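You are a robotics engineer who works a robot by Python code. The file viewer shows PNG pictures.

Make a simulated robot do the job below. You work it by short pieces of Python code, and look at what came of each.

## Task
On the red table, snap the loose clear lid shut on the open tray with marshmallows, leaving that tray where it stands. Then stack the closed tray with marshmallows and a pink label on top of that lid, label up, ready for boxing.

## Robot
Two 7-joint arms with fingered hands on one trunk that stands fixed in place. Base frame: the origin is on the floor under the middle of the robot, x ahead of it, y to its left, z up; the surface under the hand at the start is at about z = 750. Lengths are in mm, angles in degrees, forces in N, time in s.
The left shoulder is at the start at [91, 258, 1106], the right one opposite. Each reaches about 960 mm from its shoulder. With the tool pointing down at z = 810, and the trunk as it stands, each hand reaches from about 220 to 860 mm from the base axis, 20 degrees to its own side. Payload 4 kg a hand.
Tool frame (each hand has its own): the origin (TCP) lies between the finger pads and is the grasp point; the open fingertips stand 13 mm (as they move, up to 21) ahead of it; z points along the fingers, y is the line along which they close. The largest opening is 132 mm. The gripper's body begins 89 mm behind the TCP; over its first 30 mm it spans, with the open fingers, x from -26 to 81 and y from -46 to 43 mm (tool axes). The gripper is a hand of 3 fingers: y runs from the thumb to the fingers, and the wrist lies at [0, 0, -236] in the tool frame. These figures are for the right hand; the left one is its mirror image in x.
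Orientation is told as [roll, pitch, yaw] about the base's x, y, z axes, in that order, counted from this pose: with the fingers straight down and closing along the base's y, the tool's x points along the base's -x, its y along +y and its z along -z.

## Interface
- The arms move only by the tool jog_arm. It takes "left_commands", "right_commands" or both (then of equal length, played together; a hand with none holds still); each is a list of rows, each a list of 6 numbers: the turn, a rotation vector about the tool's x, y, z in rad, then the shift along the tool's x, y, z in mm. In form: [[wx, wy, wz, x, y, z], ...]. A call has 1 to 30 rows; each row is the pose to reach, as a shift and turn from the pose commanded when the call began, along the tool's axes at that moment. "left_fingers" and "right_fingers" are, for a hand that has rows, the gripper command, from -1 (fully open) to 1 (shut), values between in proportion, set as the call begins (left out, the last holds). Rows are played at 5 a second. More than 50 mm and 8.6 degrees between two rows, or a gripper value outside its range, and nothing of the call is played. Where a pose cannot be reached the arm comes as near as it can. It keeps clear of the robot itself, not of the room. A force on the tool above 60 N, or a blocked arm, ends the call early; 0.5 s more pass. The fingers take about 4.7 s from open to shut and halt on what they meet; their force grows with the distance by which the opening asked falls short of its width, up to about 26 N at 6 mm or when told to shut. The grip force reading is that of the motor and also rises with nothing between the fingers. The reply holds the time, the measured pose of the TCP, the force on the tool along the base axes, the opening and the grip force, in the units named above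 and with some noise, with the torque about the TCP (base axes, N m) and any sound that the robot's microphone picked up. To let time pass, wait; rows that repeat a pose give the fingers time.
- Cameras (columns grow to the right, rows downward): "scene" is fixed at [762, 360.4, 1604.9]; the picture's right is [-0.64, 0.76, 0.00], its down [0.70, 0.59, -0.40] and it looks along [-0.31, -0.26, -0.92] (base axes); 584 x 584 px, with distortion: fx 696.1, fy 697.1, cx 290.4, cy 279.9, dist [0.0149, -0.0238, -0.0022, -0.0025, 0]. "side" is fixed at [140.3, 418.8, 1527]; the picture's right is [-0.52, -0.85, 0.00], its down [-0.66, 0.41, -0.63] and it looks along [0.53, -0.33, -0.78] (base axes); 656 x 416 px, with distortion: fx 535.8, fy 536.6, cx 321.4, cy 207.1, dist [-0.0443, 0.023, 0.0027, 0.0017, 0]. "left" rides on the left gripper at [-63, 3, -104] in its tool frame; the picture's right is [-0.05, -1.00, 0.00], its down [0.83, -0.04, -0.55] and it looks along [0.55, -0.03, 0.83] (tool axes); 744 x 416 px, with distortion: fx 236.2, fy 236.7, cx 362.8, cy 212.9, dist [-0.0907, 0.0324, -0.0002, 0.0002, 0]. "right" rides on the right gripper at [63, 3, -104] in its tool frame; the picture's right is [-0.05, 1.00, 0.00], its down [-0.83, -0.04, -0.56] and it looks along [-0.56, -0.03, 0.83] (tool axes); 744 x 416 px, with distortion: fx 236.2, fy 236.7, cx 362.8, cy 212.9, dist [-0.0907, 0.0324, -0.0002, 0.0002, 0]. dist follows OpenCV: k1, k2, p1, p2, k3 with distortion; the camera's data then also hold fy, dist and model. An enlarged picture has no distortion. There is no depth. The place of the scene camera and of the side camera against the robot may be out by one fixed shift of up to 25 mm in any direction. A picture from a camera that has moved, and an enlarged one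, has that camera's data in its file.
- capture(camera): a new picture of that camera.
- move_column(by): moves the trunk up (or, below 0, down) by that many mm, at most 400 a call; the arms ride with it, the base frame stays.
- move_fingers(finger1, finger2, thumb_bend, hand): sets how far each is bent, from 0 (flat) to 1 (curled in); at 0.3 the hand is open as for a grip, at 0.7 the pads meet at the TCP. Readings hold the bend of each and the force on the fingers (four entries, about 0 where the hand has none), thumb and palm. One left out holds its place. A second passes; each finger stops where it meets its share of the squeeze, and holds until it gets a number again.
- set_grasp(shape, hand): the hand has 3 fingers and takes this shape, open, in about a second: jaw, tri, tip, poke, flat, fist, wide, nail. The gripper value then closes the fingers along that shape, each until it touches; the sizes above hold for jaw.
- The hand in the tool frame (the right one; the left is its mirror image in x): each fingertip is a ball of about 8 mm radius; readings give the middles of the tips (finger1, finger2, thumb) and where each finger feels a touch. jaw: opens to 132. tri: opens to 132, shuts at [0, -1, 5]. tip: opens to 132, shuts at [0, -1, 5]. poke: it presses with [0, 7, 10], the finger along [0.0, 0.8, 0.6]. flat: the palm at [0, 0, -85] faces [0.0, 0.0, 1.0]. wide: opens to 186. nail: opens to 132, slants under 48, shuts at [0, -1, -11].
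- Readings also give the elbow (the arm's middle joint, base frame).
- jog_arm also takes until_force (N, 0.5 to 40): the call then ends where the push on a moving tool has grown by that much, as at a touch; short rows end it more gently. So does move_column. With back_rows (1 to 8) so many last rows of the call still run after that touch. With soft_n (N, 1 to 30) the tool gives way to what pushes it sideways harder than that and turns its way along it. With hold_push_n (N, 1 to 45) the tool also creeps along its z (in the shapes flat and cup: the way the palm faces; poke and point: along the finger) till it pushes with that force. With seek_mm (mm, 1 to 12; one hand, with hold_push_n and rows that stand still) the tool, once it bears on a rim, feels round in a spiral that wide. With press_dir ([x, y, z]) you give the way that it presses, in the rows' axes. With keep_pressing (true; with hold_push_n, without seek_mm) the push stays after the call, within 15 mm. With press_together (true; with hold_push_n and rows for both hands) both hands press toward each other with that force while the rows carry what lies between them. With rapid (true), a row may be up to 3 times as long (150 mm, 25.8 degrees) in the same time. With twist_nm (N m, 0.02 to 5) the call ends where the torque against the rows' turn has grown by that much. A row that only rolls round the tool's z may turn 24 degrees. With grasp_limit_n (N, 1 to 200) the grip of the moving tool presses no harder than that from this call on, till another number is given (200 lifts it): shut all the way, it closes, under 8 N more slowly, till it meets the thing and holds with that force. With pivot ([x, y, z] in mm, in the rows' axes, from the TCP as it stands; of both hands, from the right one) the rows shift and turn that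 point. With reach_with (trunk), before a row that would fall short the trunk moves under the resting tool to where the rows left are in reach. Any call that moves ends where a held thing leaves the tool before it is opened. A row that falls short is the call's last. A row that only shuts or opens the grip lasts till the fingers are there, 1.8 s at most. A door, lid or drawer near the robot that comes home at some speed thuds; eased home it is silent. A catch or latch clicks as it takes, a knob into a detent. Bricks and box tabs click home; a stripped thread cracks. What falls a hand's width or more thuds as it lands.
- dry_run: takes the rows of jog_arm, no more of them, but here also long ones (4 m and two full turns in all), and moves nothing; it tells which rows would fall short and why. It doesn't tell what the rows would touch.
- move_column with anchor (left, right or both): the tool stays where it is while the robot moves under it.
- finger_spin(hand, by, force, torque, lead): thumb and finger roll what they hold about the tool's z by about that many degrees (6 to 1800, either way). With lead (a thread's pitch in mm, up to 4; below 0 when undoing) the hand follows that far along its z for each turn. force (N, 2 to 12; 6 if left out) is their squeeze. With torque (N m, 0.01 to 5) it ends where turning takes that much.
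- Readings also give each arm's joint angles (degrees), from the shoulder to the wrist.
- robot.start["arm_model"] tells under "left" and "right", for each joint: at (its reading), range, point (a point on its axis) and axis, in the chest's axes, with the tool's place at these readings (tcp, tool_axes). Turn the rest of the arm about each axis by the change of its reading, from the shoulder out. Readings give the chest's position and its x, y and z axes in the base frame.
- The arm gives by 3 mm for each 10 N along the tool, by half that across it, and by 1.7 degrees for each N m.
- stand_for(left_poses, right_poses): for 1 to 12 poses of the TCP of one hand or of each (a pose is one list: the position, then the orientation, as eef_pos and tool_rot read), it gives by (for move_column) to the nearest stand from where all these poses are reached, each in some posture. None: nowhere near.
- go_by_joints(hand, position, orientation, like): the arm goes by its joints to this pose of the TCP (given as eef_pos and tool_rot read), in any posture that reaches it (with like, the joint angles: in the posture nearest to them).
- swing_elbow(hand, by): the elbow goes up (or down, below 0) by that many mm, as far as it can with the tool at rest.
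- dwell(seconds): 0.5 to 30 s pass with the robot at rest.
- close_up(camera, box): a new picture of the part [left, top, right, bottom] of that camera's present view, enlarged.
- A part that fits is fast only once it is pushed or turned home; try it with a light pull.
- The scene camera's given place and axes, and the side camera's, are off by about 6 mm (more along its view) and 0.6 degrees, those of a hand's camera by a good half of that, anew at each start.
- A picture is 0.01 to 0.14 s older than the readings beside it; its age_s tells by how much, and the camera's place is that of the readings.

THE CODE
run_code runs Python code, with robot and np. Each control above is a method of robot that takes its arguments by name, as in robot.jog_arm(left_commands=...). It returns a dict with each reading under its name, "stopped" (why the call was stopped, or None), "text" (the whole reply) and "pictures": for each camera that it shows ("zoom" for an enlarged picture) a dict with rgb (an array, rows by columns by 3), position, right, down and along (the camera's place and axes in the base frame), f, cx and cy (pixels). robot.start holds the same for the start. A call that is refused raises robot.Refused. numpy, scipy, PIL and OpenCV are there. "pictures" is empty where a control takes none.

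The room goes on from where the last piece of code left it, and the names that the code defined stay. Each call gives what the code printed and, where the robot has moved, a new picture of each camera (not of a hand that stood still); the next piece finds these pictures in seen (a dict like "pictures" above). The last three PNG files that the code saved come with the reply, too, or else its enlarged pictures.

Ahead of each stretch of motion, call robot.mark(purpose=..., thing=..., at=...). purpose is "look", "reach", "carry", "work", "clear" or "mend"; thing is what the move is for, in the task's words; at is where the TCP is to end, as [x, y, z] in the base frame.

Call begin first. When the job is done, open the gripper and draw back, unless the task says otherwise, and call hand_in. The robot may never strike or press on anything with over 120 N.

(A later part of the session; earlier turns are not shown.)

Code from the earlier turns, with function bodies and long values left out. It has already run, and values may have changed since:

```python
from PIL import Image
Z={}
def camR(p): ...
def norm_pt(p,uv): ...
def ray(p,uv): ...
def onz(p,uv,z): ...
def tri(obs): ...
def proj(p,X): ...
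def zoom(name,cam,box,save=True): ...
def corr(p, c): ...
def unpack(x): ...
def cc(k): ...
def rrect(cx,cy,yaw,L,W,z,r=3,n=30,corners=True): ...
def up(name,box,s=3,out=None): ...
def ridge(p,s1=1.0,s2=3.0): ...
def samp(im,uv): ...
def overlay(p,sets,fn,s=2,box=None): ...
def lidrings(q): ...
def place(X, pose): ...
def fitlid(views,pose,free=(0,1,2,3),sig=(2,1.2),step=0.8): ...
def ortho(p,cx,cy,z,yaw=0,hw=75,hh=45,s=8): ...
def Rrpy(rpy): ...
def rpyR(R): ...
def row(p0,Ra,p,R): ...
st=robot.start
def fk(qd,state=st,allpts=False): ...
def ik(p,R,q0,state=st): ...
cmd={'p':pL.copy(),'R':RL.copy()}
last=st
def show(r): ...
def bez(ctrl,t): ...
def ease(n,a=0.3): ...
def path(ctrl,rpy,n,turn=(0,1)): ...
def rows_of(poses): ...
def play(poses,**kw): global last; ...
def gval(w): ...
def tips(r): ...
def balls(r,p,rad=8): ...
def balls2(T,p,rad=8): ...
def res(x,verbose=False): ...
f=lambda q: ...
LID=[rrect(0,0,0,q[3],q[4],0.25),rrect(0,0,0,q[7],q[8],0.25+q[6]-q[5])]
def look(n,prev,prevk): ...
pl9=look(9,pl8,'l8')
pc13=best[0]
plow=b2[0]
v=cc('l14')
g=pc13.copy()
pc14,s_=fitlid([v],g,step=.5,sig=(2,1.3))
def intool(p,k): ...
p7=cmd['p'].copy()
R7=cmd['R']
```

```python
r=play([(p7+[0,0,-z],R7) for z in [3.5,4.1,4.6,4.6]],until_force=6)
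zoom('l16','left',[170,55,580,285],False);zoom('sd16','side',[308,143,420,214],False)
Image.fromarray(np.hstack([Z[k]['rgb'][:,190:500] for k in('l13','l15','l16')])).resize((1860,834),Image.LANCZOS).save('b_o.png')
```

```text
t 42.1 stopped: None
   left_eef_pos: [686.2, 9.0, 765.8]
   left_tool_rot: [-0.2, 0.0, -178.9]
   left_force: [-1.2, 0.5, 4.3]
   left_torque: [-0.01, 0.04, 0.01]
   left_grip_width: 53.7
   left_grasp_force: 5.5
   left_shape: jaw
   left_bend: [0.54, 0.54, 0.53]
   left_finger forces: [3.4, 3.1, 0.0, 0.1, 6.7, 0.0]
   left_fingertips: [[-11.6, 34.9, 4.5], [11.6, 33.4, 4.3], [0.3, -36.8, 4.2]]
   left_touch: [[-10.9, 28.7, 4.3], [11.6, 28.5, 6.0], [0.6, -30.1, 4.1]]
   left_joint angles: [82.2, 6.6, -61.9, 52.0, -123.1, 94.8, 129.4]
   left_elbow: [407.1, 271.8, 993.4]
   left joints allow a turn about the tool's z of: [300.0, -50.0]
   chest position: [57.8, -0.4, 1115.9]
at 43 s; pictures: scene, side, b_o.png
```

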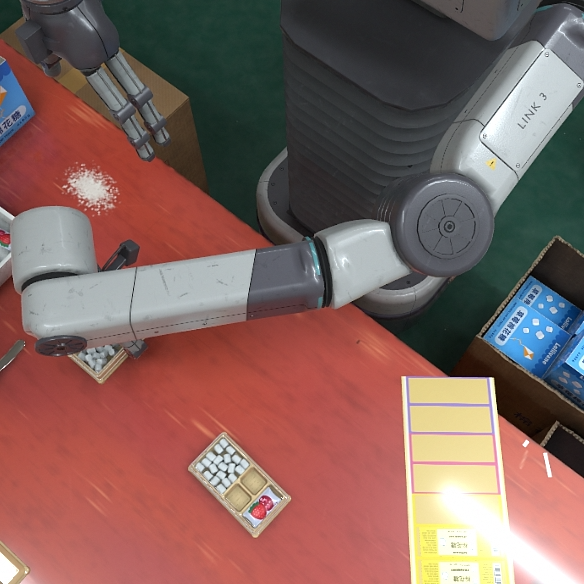

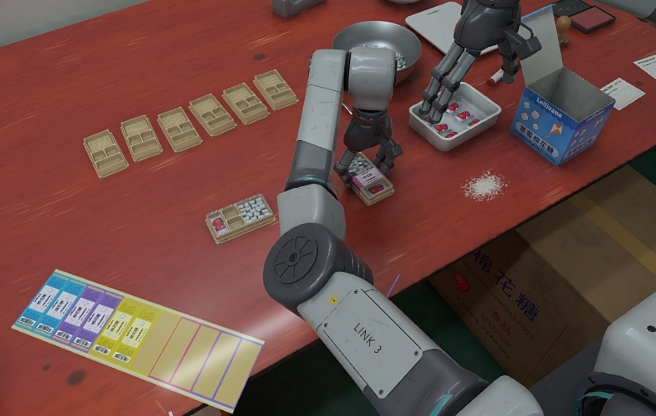

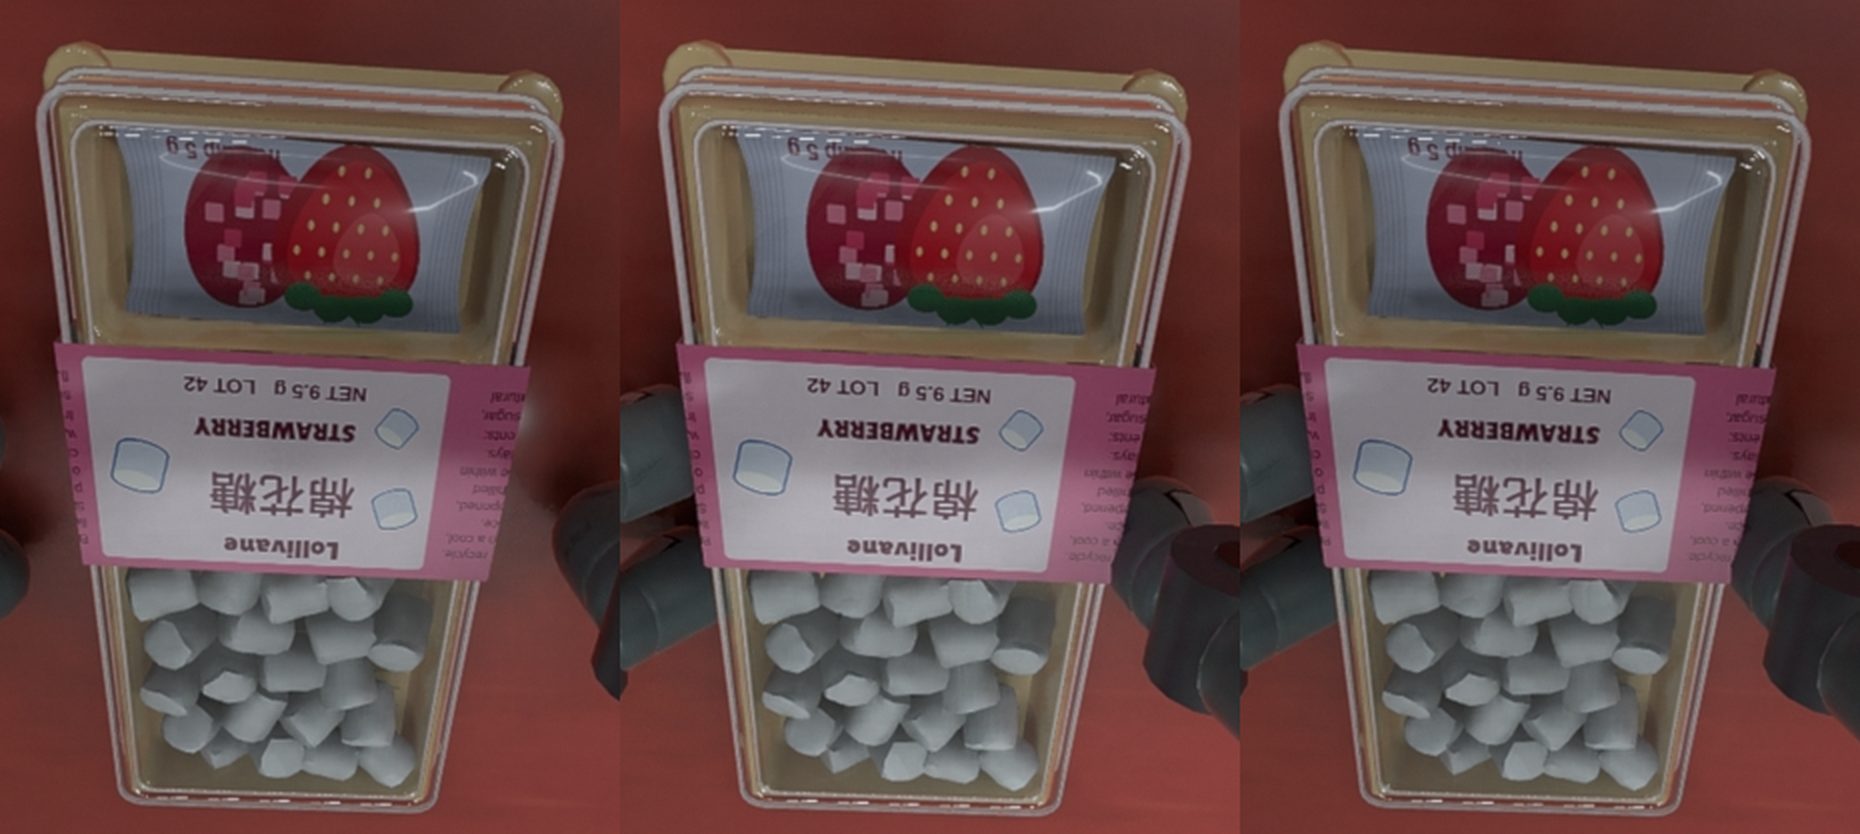

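```python
r=play([(cmd['p'],R7)]*6,hold_push_n=10)
zoom('l17','left',[170,55,580,285],False);zoom('sd17','side',[308,143,420,214],False)
Image.fromarray(np.hstack([Z[k]['rgb'][:,190:500] for k in('l13','l16','l17')])).resize((1860,834),Image.LANCZOS).save('b_o.png')
Image.fromarray(np.vstack([Z['sd_closed']['rgb'][180:390,200:560],Z['sd17']['rgb'][180:390,200:560]])).resize((1260,1470),Image.LANCZOS).save('a_o.png')
```

```text
t 48.5 stopped: None
   left_eef_pos: [686.7, 7.8, 763.4]
   left_tool_rot: [0.0, 0.2, -179.1]
   left_force: [0.1, -1.0, 9.2]
   left_mean force: [0.07, 0.04, 7.77]
   left_torque: [-0.08, 0.0, 0.0]
   left_grip_width: 54.3
   left_grasp_force: 6.0
   left_shape: jaw
   left_bend: [0.54, 0.55, 0.53]
   left_finger forces: [5.0, 3.9, 0.0, 0.0, 7.2, 0.1]
   left_fingertips: [[-12.5, 34.5, 4.3], [11.6, 33.4, 4.3], [0.3, -36.8, 4.2]]
   left_touch: [[-11.9, 29.8, 8.0], [11.1, 27.6, 5.1], [0.0, -30.8, 4.5]]
   left_joint angles: [82.0, 6.7, -61.9, 51.9, -123.1, 94.3, 129.3]
   left_elbow: [413.4, 273.4, 990.1]
   left joints allow a turn about the tool's z of: [300.0, -50.0]
   chest position: [57.3, -0.4, 1116.0]
   heard: snap
at 50 s; pictures: scene, side, b_o.png, a_o.png
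```

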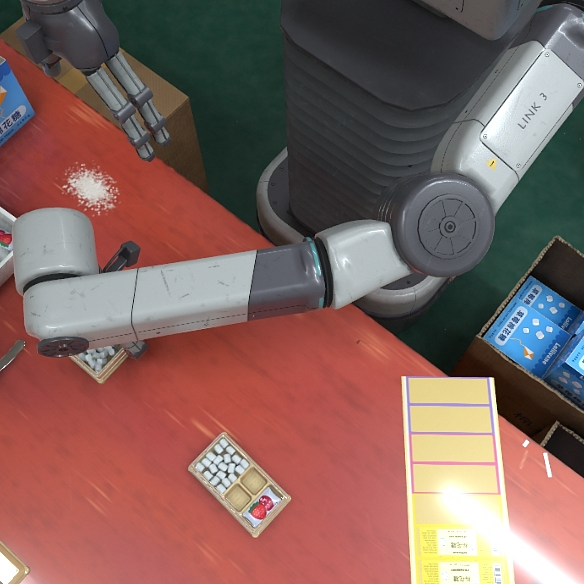

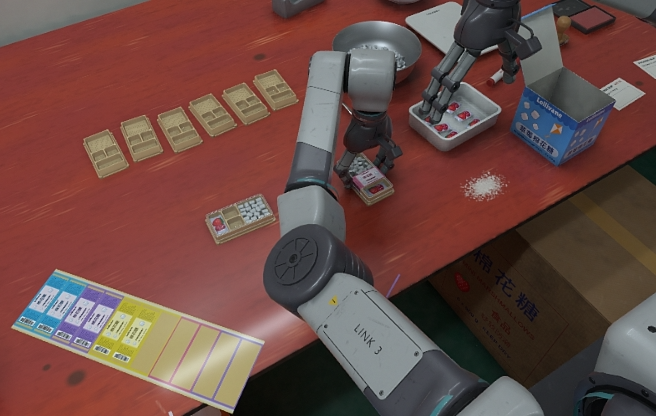

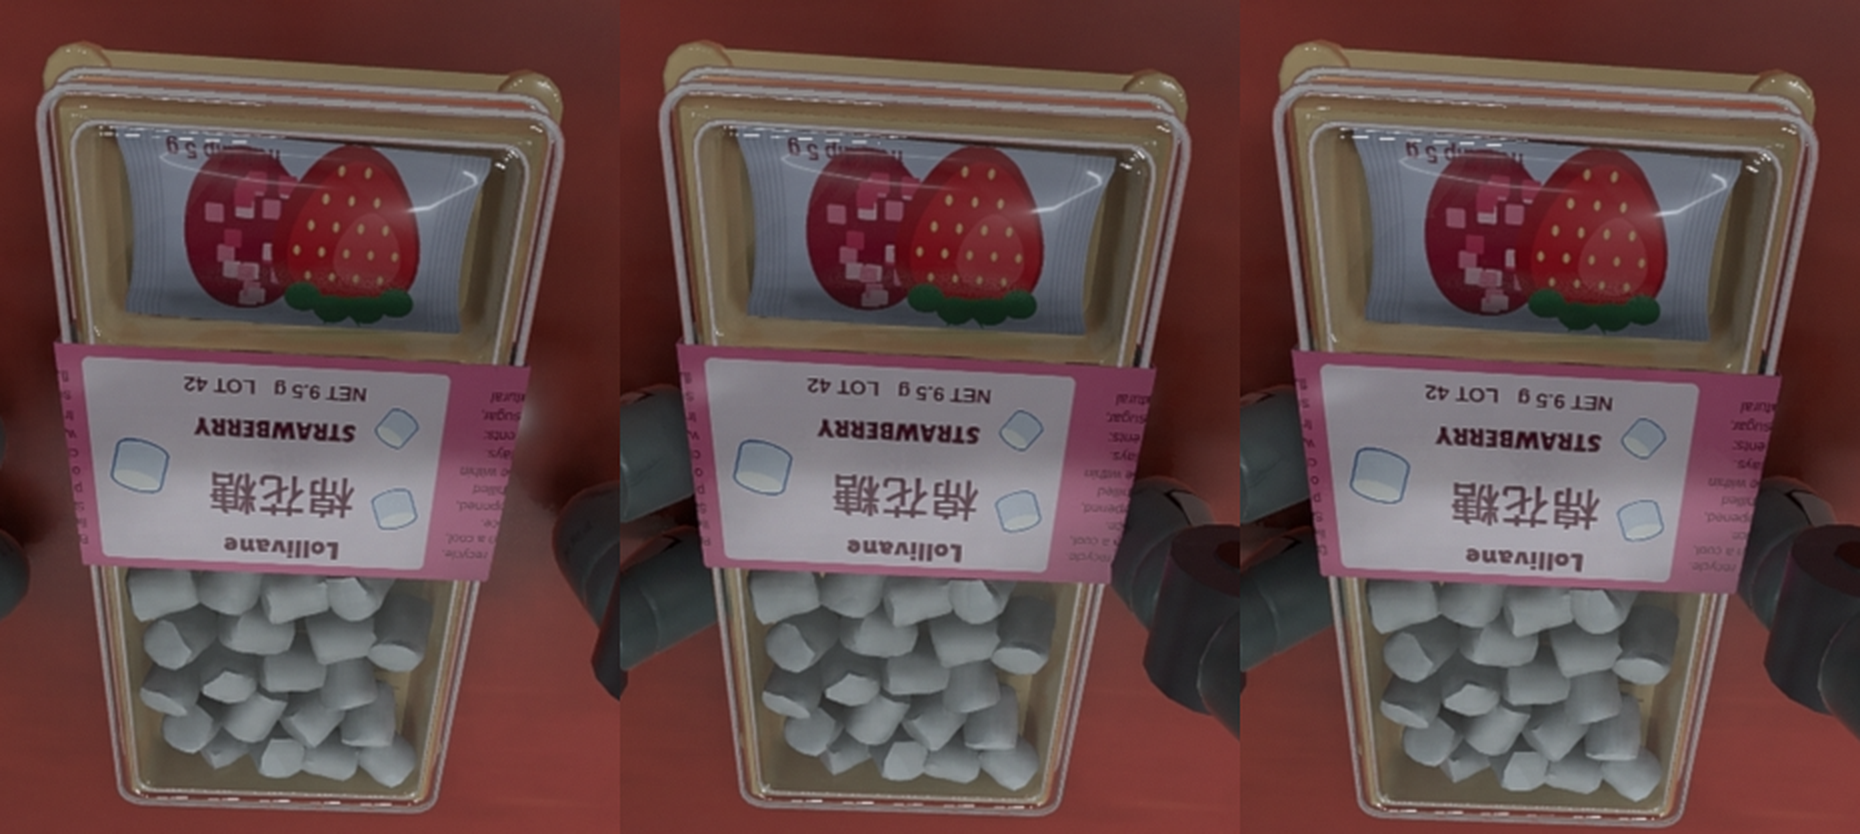

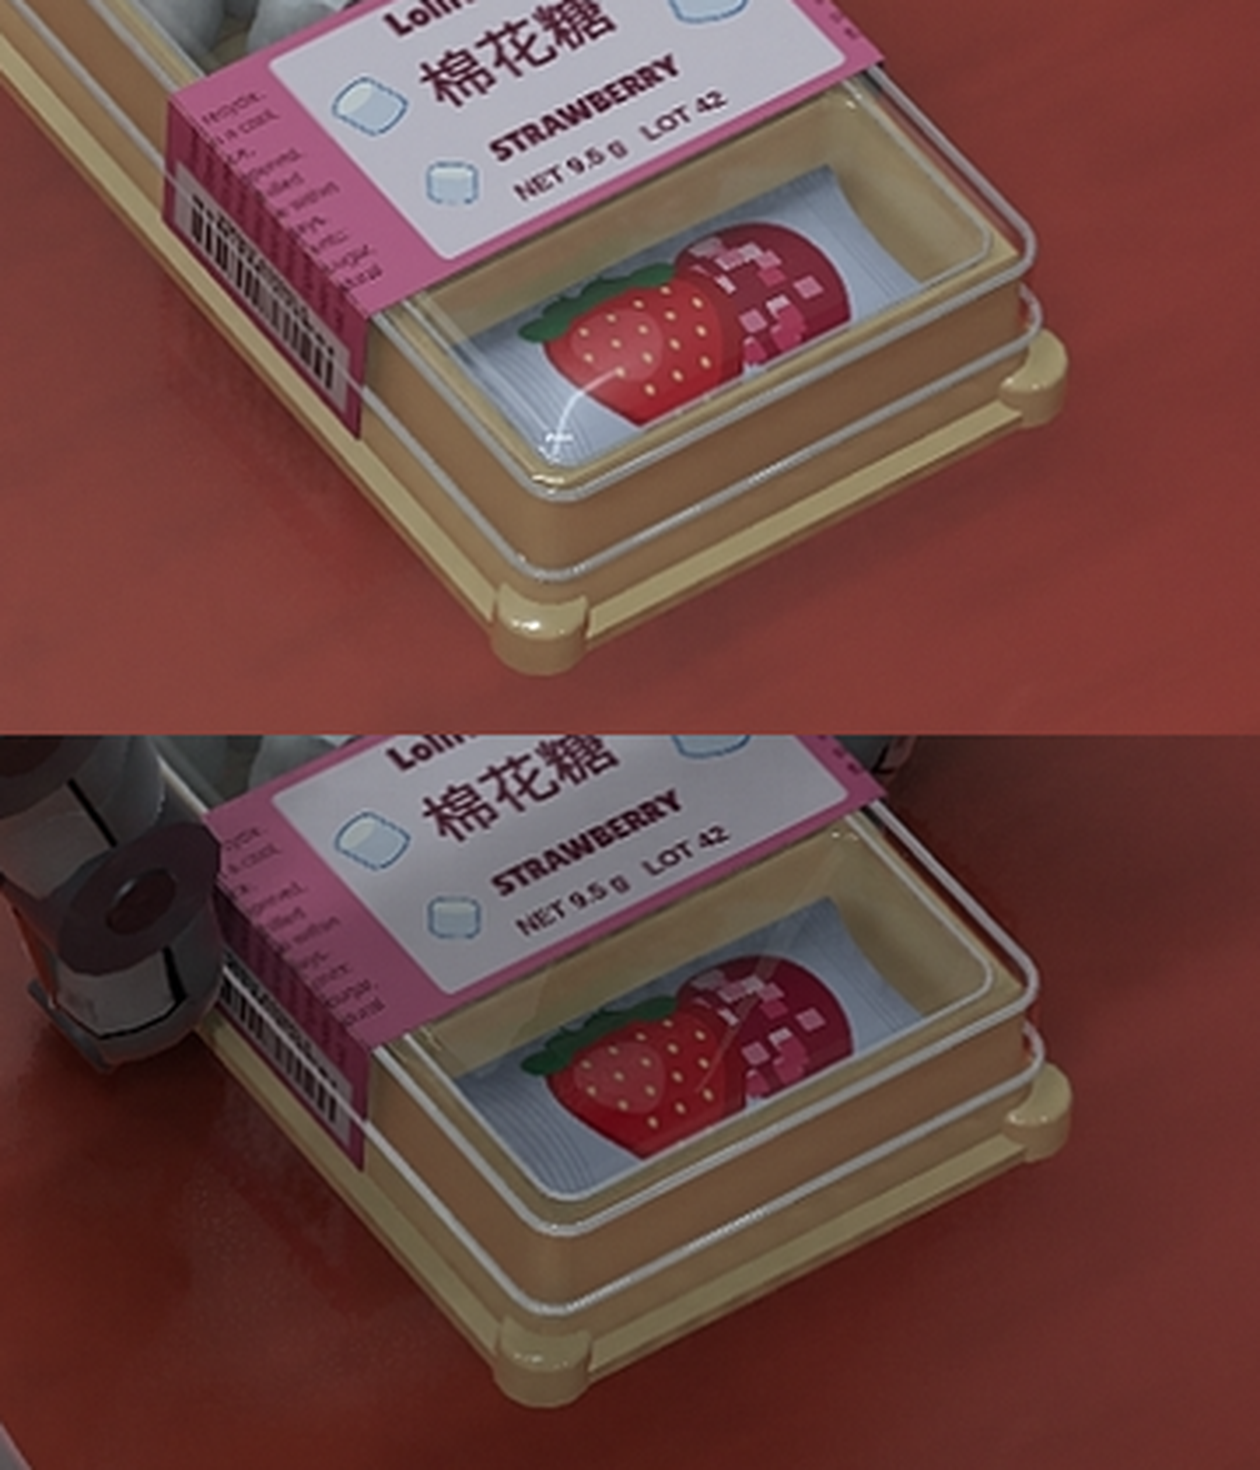

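```python
cmd['p']=np.array([685.8,9.0,763.0]);cmd['R']=R7
robot.mark(purpose='carry',thing='closed tray with marshmallows and a pink label',at=[720,256,785])
p8=cmd['p'].copy()
r=play([(p8+[0,0,z],R7) for z in [2,6,11]],grasp_limit_n=4.5)
zoom('l18','left',[170,55,580,295],False);zoom('sd18','side',[308,138,420,209],False)
Image.fromarray(Z['sd18']['rgb']).resize((1312,836),Image.LANCZOS).save('b_o.png')
v=cc('l18');g=pc14.copy();g[:3]+=Z['l18']['position']-Z['l14']['position']+[0,0,2.3]
pc18,s_=fitlid([v],g,step=.5,sig=(2,1.3));print(pc18,s_,intool(pc18,'l18'),Z['l18']['position'])
print(fitlid([v],pc18,free=range(6),step=.3,sig=(1.3,)))
overlay(v,[place(x,pc18) for x in LID],'a_o.png')
```

```text
t 51.2 stopped: None
   left_eef_pos: [686.7, 8.9, 769.7]
   left_tool_rot: [-0.1, 0.1, -178.8]
   left_force: [0.7, -0.1, -0.1]
   left_torque: [0.0, 0.01, 0.02]
   left_grip_width: 54.3
   left_grasp_force: 4.7
   left_shape: jaw
   left_bend: [0.53, 0.54, 0.54]
   left_finger forces: [2.5, 2.4, 0.0, 0.1, 4.9, 0.0]
   left_fingertips: [[-12.0, 34.6, 4.4], [12.7, 35.1, 5.3], [-0.3, -35.8, 3.4]]
   left_touch: [[-11.2, 29.5, 5.5], [11.7, 28.6, 6.0], [0.3, -28.8, 4.1]]
   left_joint angles: [82.4, 6.9, -61.9, 52.5, -122.9, 95.1, 129.8]
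   left_elbow: [413.3, 272.3, 995.8]
   left joints allow a turn about the tool's z of: [300.0, -50.0]
   chest position: [57.8, -0.8, 1115.1]
[686.18  10.3  763.62   1.1    0.     0.  ] -9.107053022985621 [ 0.24 -0.99  5.14] [622.8   4.5 872.6]
(array([686.08,  10.33, 763.84,   1.15,   1.64,   0.57]), np.float64(-10.548993876034363))
at 52 s; pictures: scene, left, side, b_o.png, a_o.png
```

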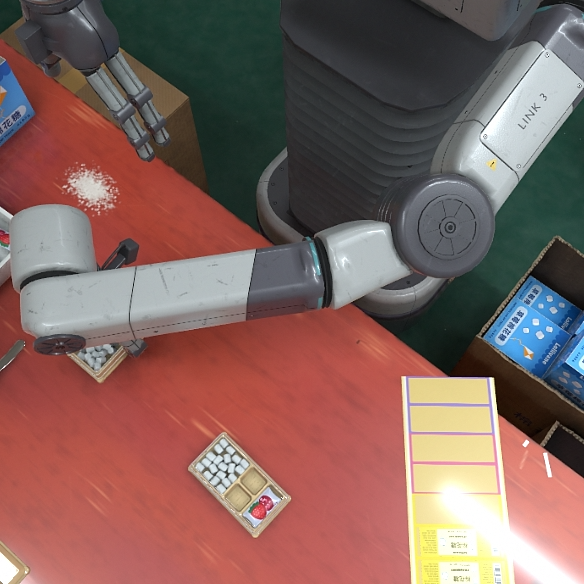

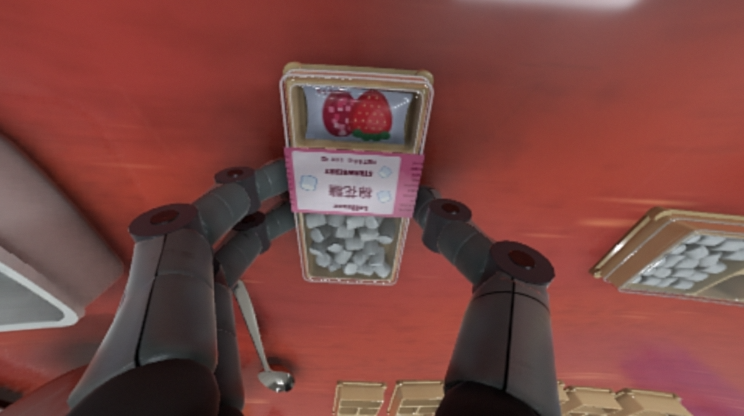

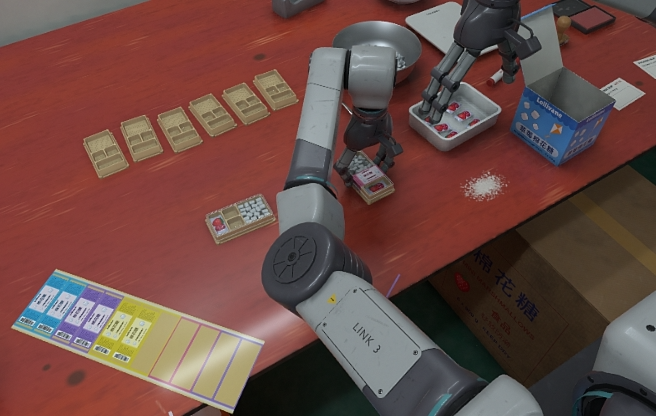

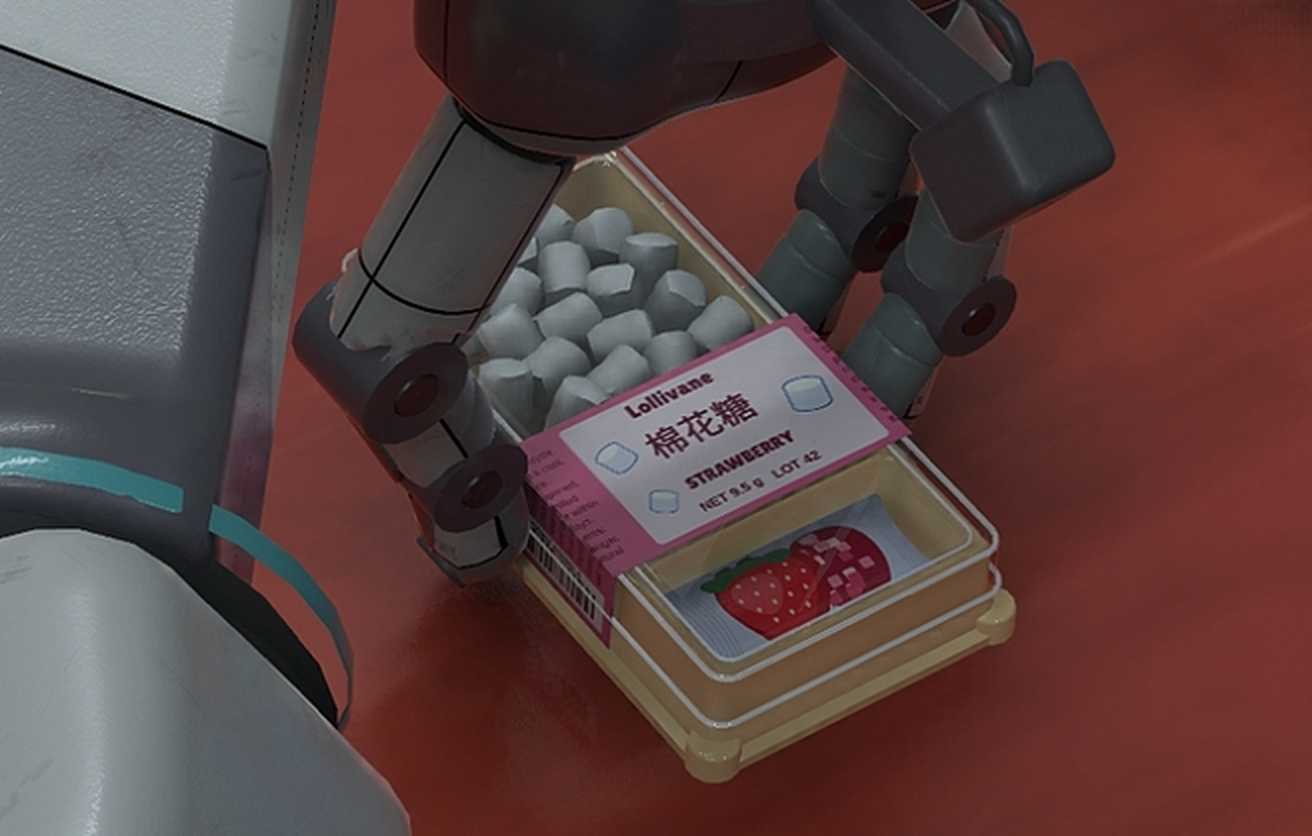

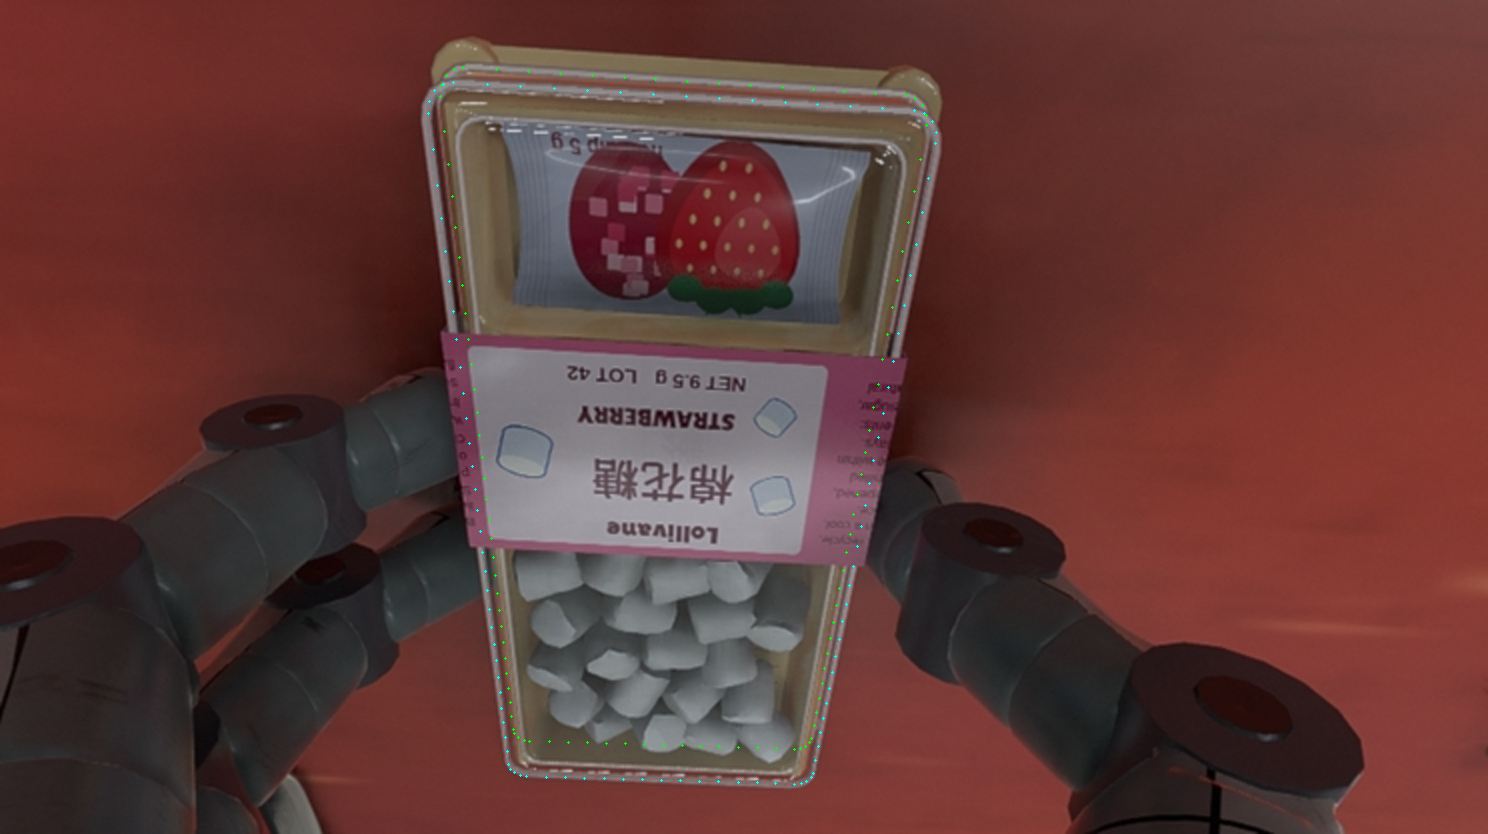

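```python
cmd['p']=np.array([685.8,9.0,768.3])
hv=np.array([720.4,256.1,791.0])
poses=path([cmd['p']+[0,0,55],cmd['p']+[0,15,75],hv+[0,-15,55],hv+[0,0,50],hv],[0,0,86.4],21,turn=(0.06,0.9))
print(robot.dry_run(left_commands=rows_of(poses))['text'])
robot.mark(purpose='carry',thing='closed tray with marshmallows and a pink label',at=[720.4,256.1,784])
r=play(poses)
zoom('l19','left',[170,55,580,295],False);zoom('sd19','side',[183,174,301,249],False)
v=cc('l19');g=np.array([*(np.array(last['left_eef_pos'])+Rrpy(last['left_tool_rot'])@[.24,-1,5.5]),86.4,0,0])
best=min((fitlid([v],g+[x,y,z,0,0,0],step=.5,sig=(2,1.3)) for x in(-1,1) for y in (-1,1) for z in(-1,1)),key=lambda a:a[1]);pc19=best[0];print(best,intool(pc19,'l19'))
overlay(v,[place(x,pc19) for x in LID]+[place(LID[1],plow)],'a_o.png')
v2=cc('sd19')
best=min((fitlid([v2],[plow[0],y,z,86.4,0,0],free=(1,2,3),step=.4,sig=(1.5,1.1)) for z in np.arange(786,793,1.5) for y in(255.5,257.5)),key=lambda a:a[1]);print('side',best,plow)
overlay(v2,[place(x,best[0]) for x in LID]+[place(LID[1],plow)],'b_o.png')
```

```text
every row is in reach
left fingertips at the last pose, as now bent (base frame): [[686.0, 270.0, 788.0], [684.0, 246.0, 788.0], [756.0, 254.0, 789.0]]
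t 61.5 stopped: None
   left_eef_pos: [717.9, 255.8, 794.8]
   left_tool_rot: [0.1, -0.2, 86.7]
   left_force: [-0.2, -0.2, 0.2]
   left_torque: [-0.02, 0.03, 0.03]
   left_grip_width: 54.3
   left_grasp_force: 4.2
   left_shape: jaw
   left_bend: [0.53, 0.54, 0.54]
   left_finger forces: [2.5, 2.3, 0.0, 0.1, 4.8, 0.0]
   left_fingertips: [[-12.0, 34.6, 4.4], [12.7, 35.1, 5.3], [-0.3, -35.8, 3.4]]
   left_touch: [[-11.7, 29.0, 4.4], [12.0, 28.0, 5.5], [0.1, -29.4, 3.3]]
   left_joint angles: [85.7, 33.4, -65.5, 58.1, -110.7, 93.2, 17.5]
   left_elbow: [376.1, 418.9, 1023.9]
   left joints allow a turn about the tool's z of: [190.0, -160.0]
   chest position: [58.3, -1.0, 1114.6]
(array([720.8 , 255.34, 785.87,  86.91,   0.  ,   0.  ]), np.float64(-7.5648442798647)) [ 0.36 -0.79  6.04]
side (array([720.56, 256.42, 787.22,  85.94,   0.  ,   0.  ]), np.float64(-8.995130462711645)) [720.56 256.65 760.4   86.4    0.     0.  ]
at 62 s; pictures: scene, left, side, a_o.png, b_o.png
```

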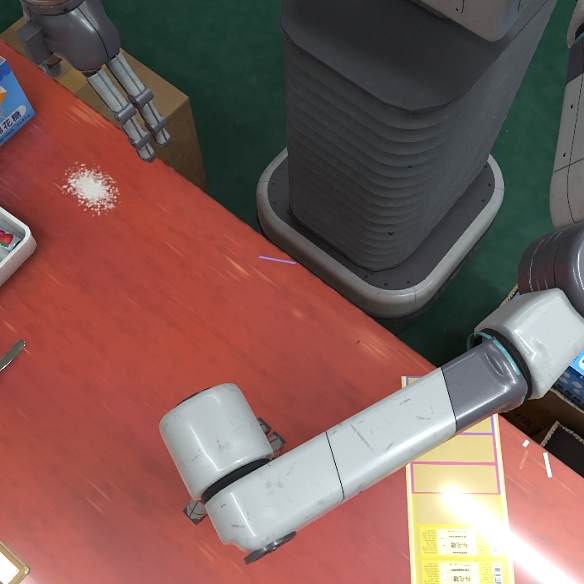

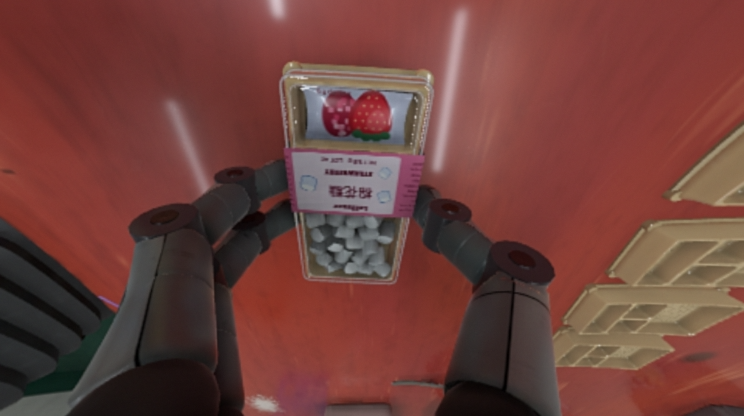

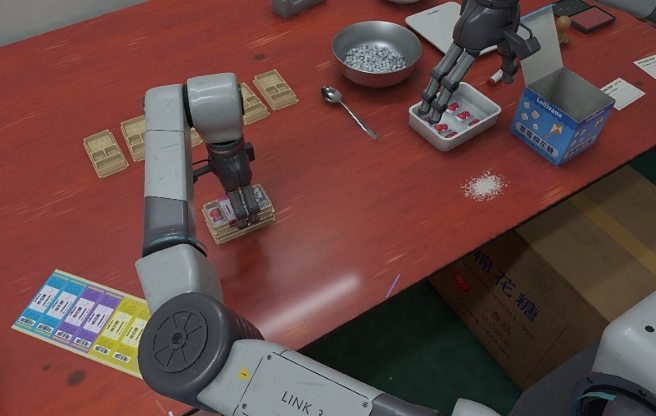

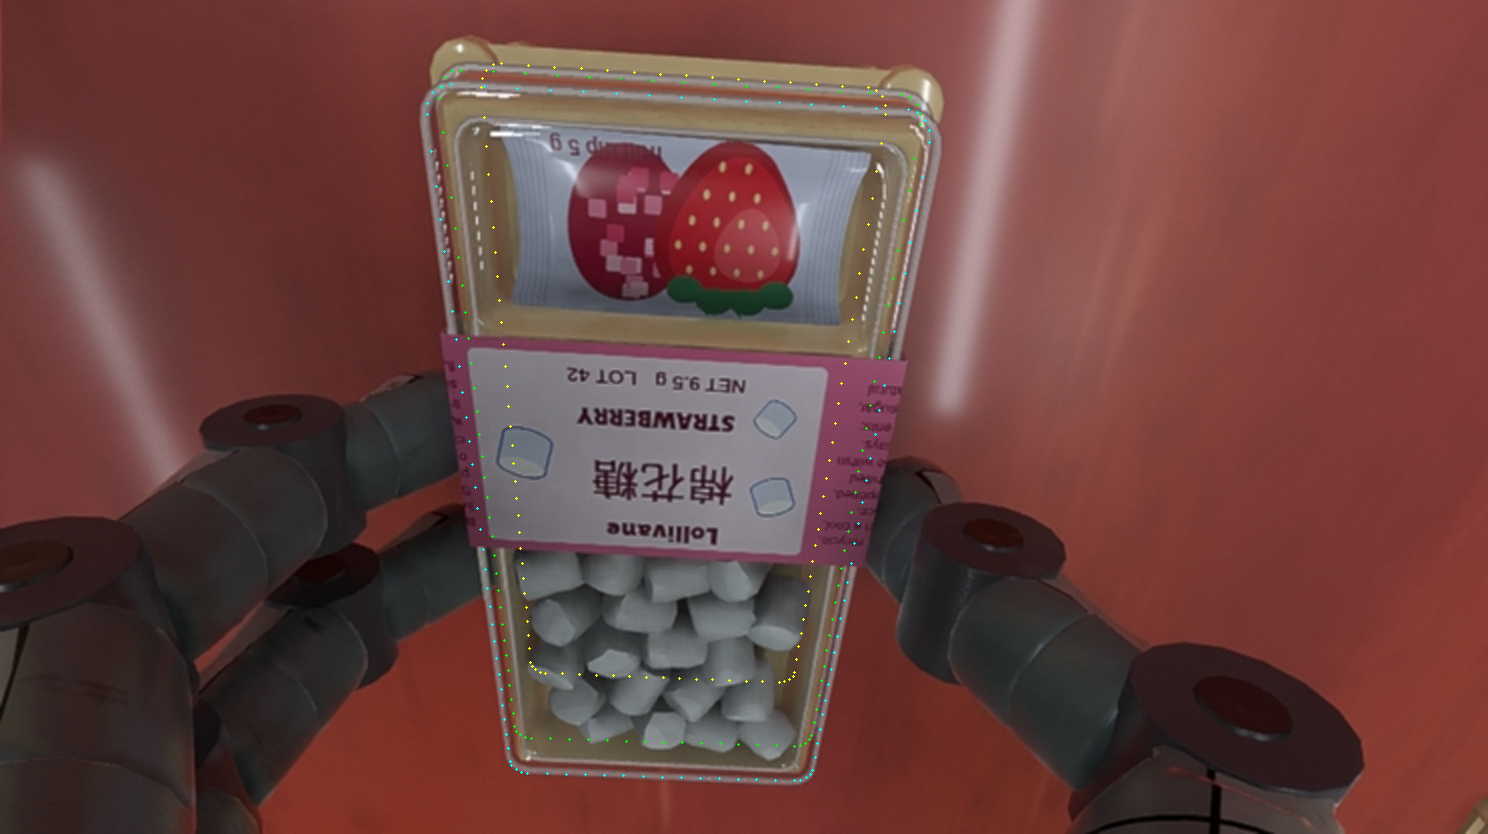

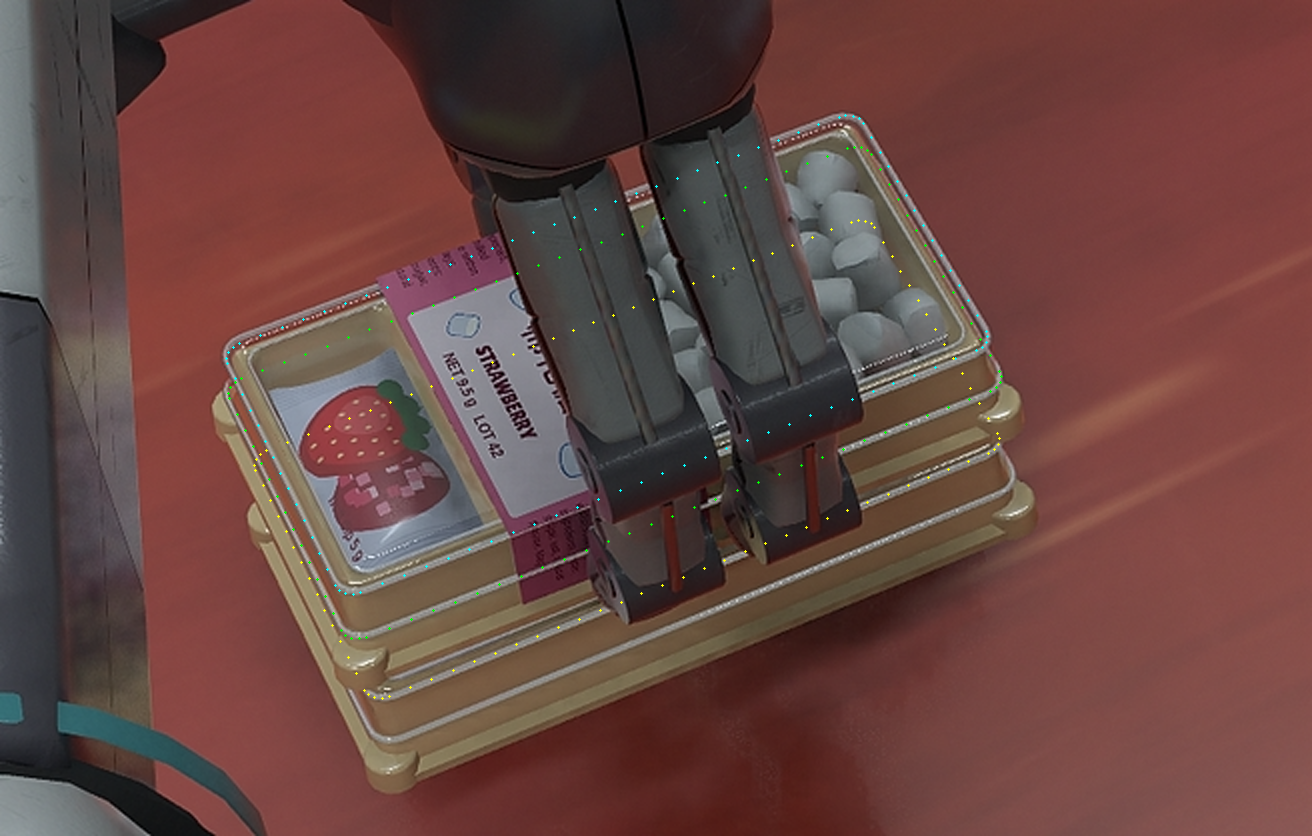

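```python
p9=cmd['p'].copy();R9=cmd['R']
robot.mark(purpose='carry',thing='closed tray with marshmallows and a pink label',at=[720.5,256,784])
r=play([(p9+[0.6*min(1,z/4),0.1,-z],R9) for z in [1.5,4,6,7.5,8.7,9.6]],until_force=2.5)
zoom('sd20','side',[183,174,301,249],False);v2=cc('sd20')
best=min((fitlid([v2],[plow[0],y,z,86.4,0,0],free=(1,2,3),step=.4,sig=(1.5,1.1)) for z in np.arange(778,783,1.2) for y in(255.5,257.5)),key=lambda a:a[1]);print('side',best,plow)
overlay(v2,[place(x,best[0]) for x in LID]+[place(LID[0],plow)],'b_o.png')
```

```text
t 65.1 stopped: stopped in row 6 (left hand): the force on the tool changed by as much as was asked; the commanded pose now lies on the row's line, as far along as the tool got
   left_eef_pos: [722.1, 256.0, 784.9]
   left_tool_rot: [0.1, -0.2, 86.7]
   left_force: [0.1, 0.0, 0.5]
   left_torque: [-0.01, 0.04, -0.05]
   left_grip_width: 54.3
   left_grasp_force: 4.6
   left_shape: jaw
   left_bend: [0.54, 0.54, 0.54]
   left_finger forces: [2.4, 2.7, 0.0, 0.0, 4.8, 0.0]
   left_fingertips: [[-12.0, 34.6, 4.4], [12.8, 34.2, 5.7], [-0.3, -35.8, 3.4]]
   left_touch: [[-10.8, 29.2, 4.6], [11.5, 27.8, 5.8], [0.0, -30.1, 3.5]]
   left_joint angles: [85.3, 32.9, -65.7, 57.3, -110.9, 92.5, 17.2]
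   left_elbow: [379.6, 422.1, 1017.1]
   left joints allow a turn about the tool's z of: [190.0, -160.0]
   chest position: [58.2, -1.0, 1114.6]
   stopped in row 6 (left hand): the force on the tool changed by as much as was asked; the commanded pose now lies on the row's line, as far along as the tool got
side (array([720.56, 256.11, 781.27,  86.6 ,   0.  ,   0.  ]), np.float64(-11.02136326968755)) [720.56 256.65 760.4   86.4    0.     0.  ]
at 66 s; pictures: scene, left, side, b_o.png
```

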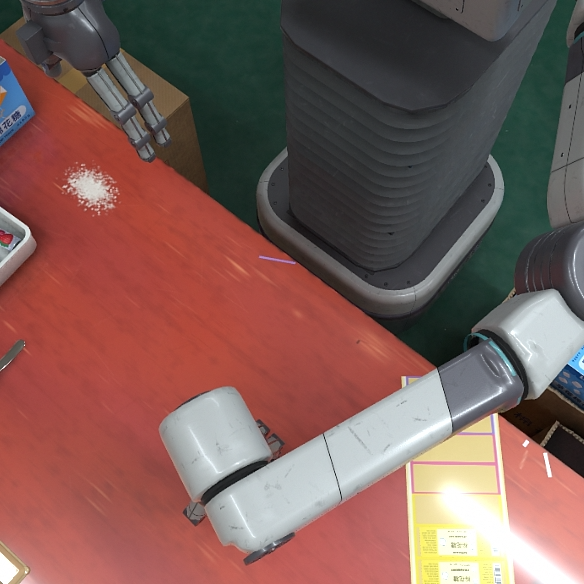

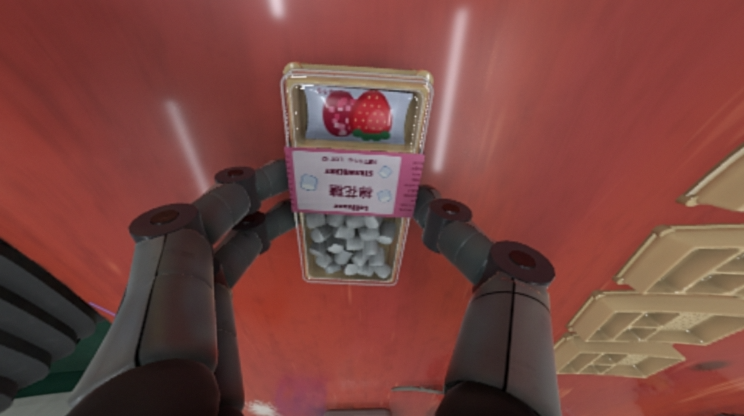

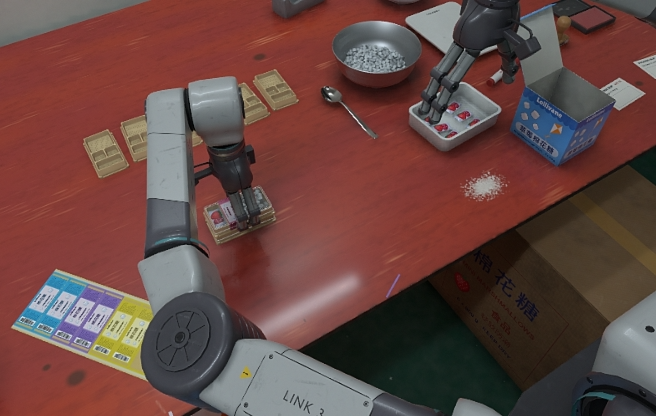

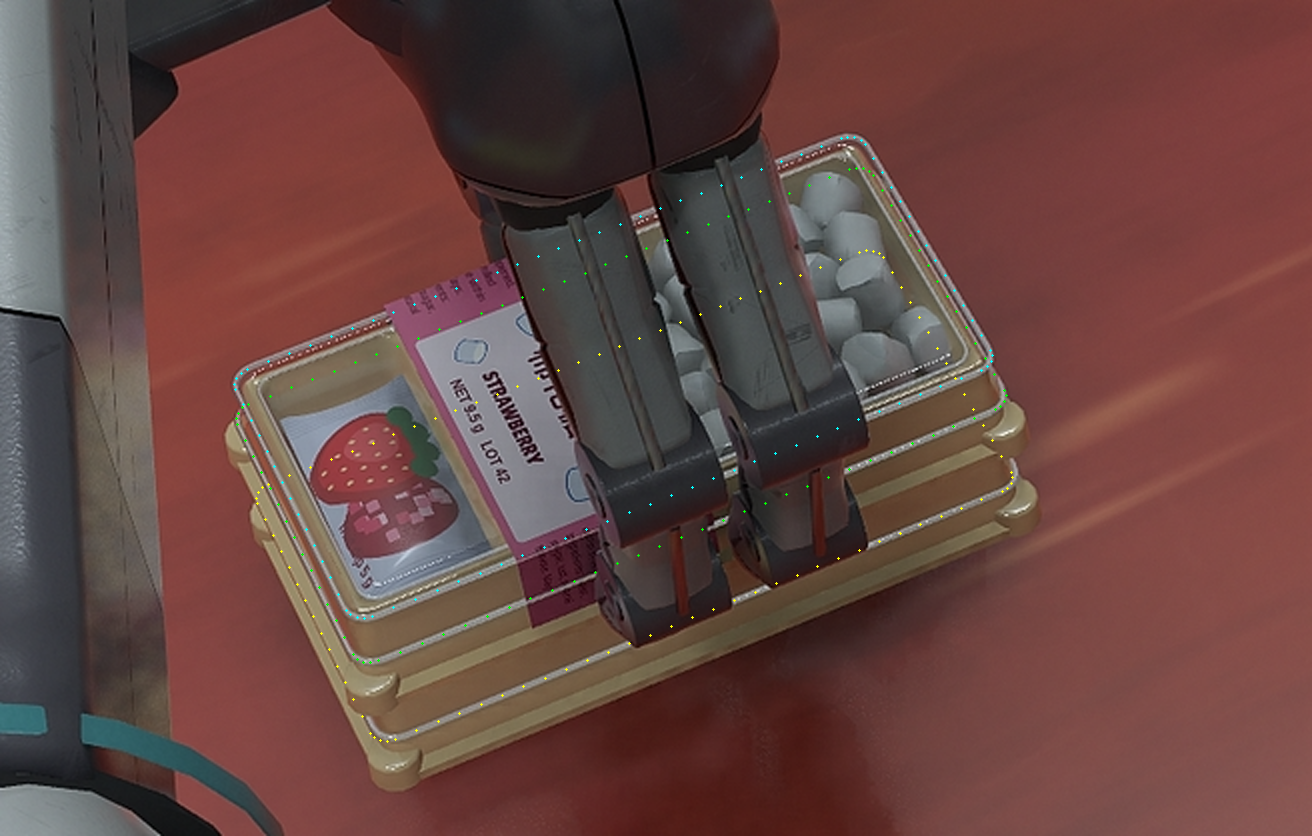

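```python
cmd['p']=p9+[0.6,0.1,-7.5];cmd['R']=R9
end=np.array([630,350,910.])
robot.mark(purpose='clear',thing='closed tray with marshmallows and a pink label',at=[630,350,910])
r=play([(cmd['p'],R9)],left_fingers=gval(80))
assert r['left_grip_width']>70
r=play(path([cmd['p']+[0,0,60],cmd['p']+[-10,10,100],end],None,10),left_fingers=-1.0)
zoom('sc21','scene',[175,420,300,545],False);zoom('sd21','side',[183,174,301,249],False)
vs=[cc('sc21'),cc('sd21')]
best=min((fitlid(vs,[x,y,z,86.5,0,0],step=.4,sig=(1.5,1.1)) for x in(720.7,722) for z in (779,780.5) for y in(255.5,256.7)),key=lambda a:a[1]);print(best,plow)
ptop=best[0]
overlay(vs[0],[place(x,ptop) for x in LID],'a_o.png');overlay(vs[1],[place(x,ptop) for x in LID]+[place(LID[0],plow)],'b_o.png')
```

```text
t 67.9 stopped: None
   left_eef_pos: [722.2, 256.1, 784.7]
   left_tool_rot: [0.0, -0.2, 86.7]
   left_force: [0.0, -0.1, -0.1]
   left_mean force: [-0.07, -0.18, 0.3]
   left_torque: [0.01, 0.0, -0.02]
   left_grip_width: 79.0
   left_grasp_force: 0.2
   left_shape: jaw
   left_bend: [0.46, 0.46, 0.46]
   left_finger forces: [0.1, 0.2, 0.1, 0.0, 0.0, 0.0]
   left_fingertips: [[-12.0, 47.9, 4.8], [12.5, 47.7, 5.6], [0.5, -49.0, 3.6]]
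   left_joint angles: [85.3, 33.0, -65.7, 57.4, -110.9, 92.4, 17.2]
   left_elbow: [379.6, 422.1, 1017.1]
   left joints allow a turn about the tool's z of: [190.0, -160.0]
   chest position: [58.3, -1.0, 1114.6]
t 70.4 stopped: None
   left_eef_pos: [628.1, 350.0, 913.3]
   left_tool_rot: [-0.1, -0.1, 86.6]
   left_force: [-0.3, -0.3, 0.1]
   left_torque: [0.0, -0.04, 0.03]
   left_grip_width: 132.0
   left_grasp_force: 0.0
   left_shape: jaw
   left_bend: [0.3, 0.3, 0.3]
   left_finger forces: [0.0, 0.0, 0.0, 0.1, 0.0, 0.0]
   left_fingertips: [[-12.0, 74.0, 5.3], [11.8, 74.5, 5.5], [-0.1, -75.4, 4.7]]
   left_joint angles: [88.4, 55.2, -60.0, 82.2, -101.8, 105.0, 19.6]
   left_elbow: [301.1, 520.8, 1065.3]
   left joints allow a turn about the tool's z of: [190.0, -150.0]
   chest position: [57.4, 2.8, 1114.1]
(array([721.24, 256.23, 780.4 ,  86.53,   0.  ,   0.  ]), np.float64(-22.05484745362253)) [720.56 256.65 760.4   86.4    0.     0.  ]
at 71 s; pictures: scene, left, side, a_o.png, b_o.png
```

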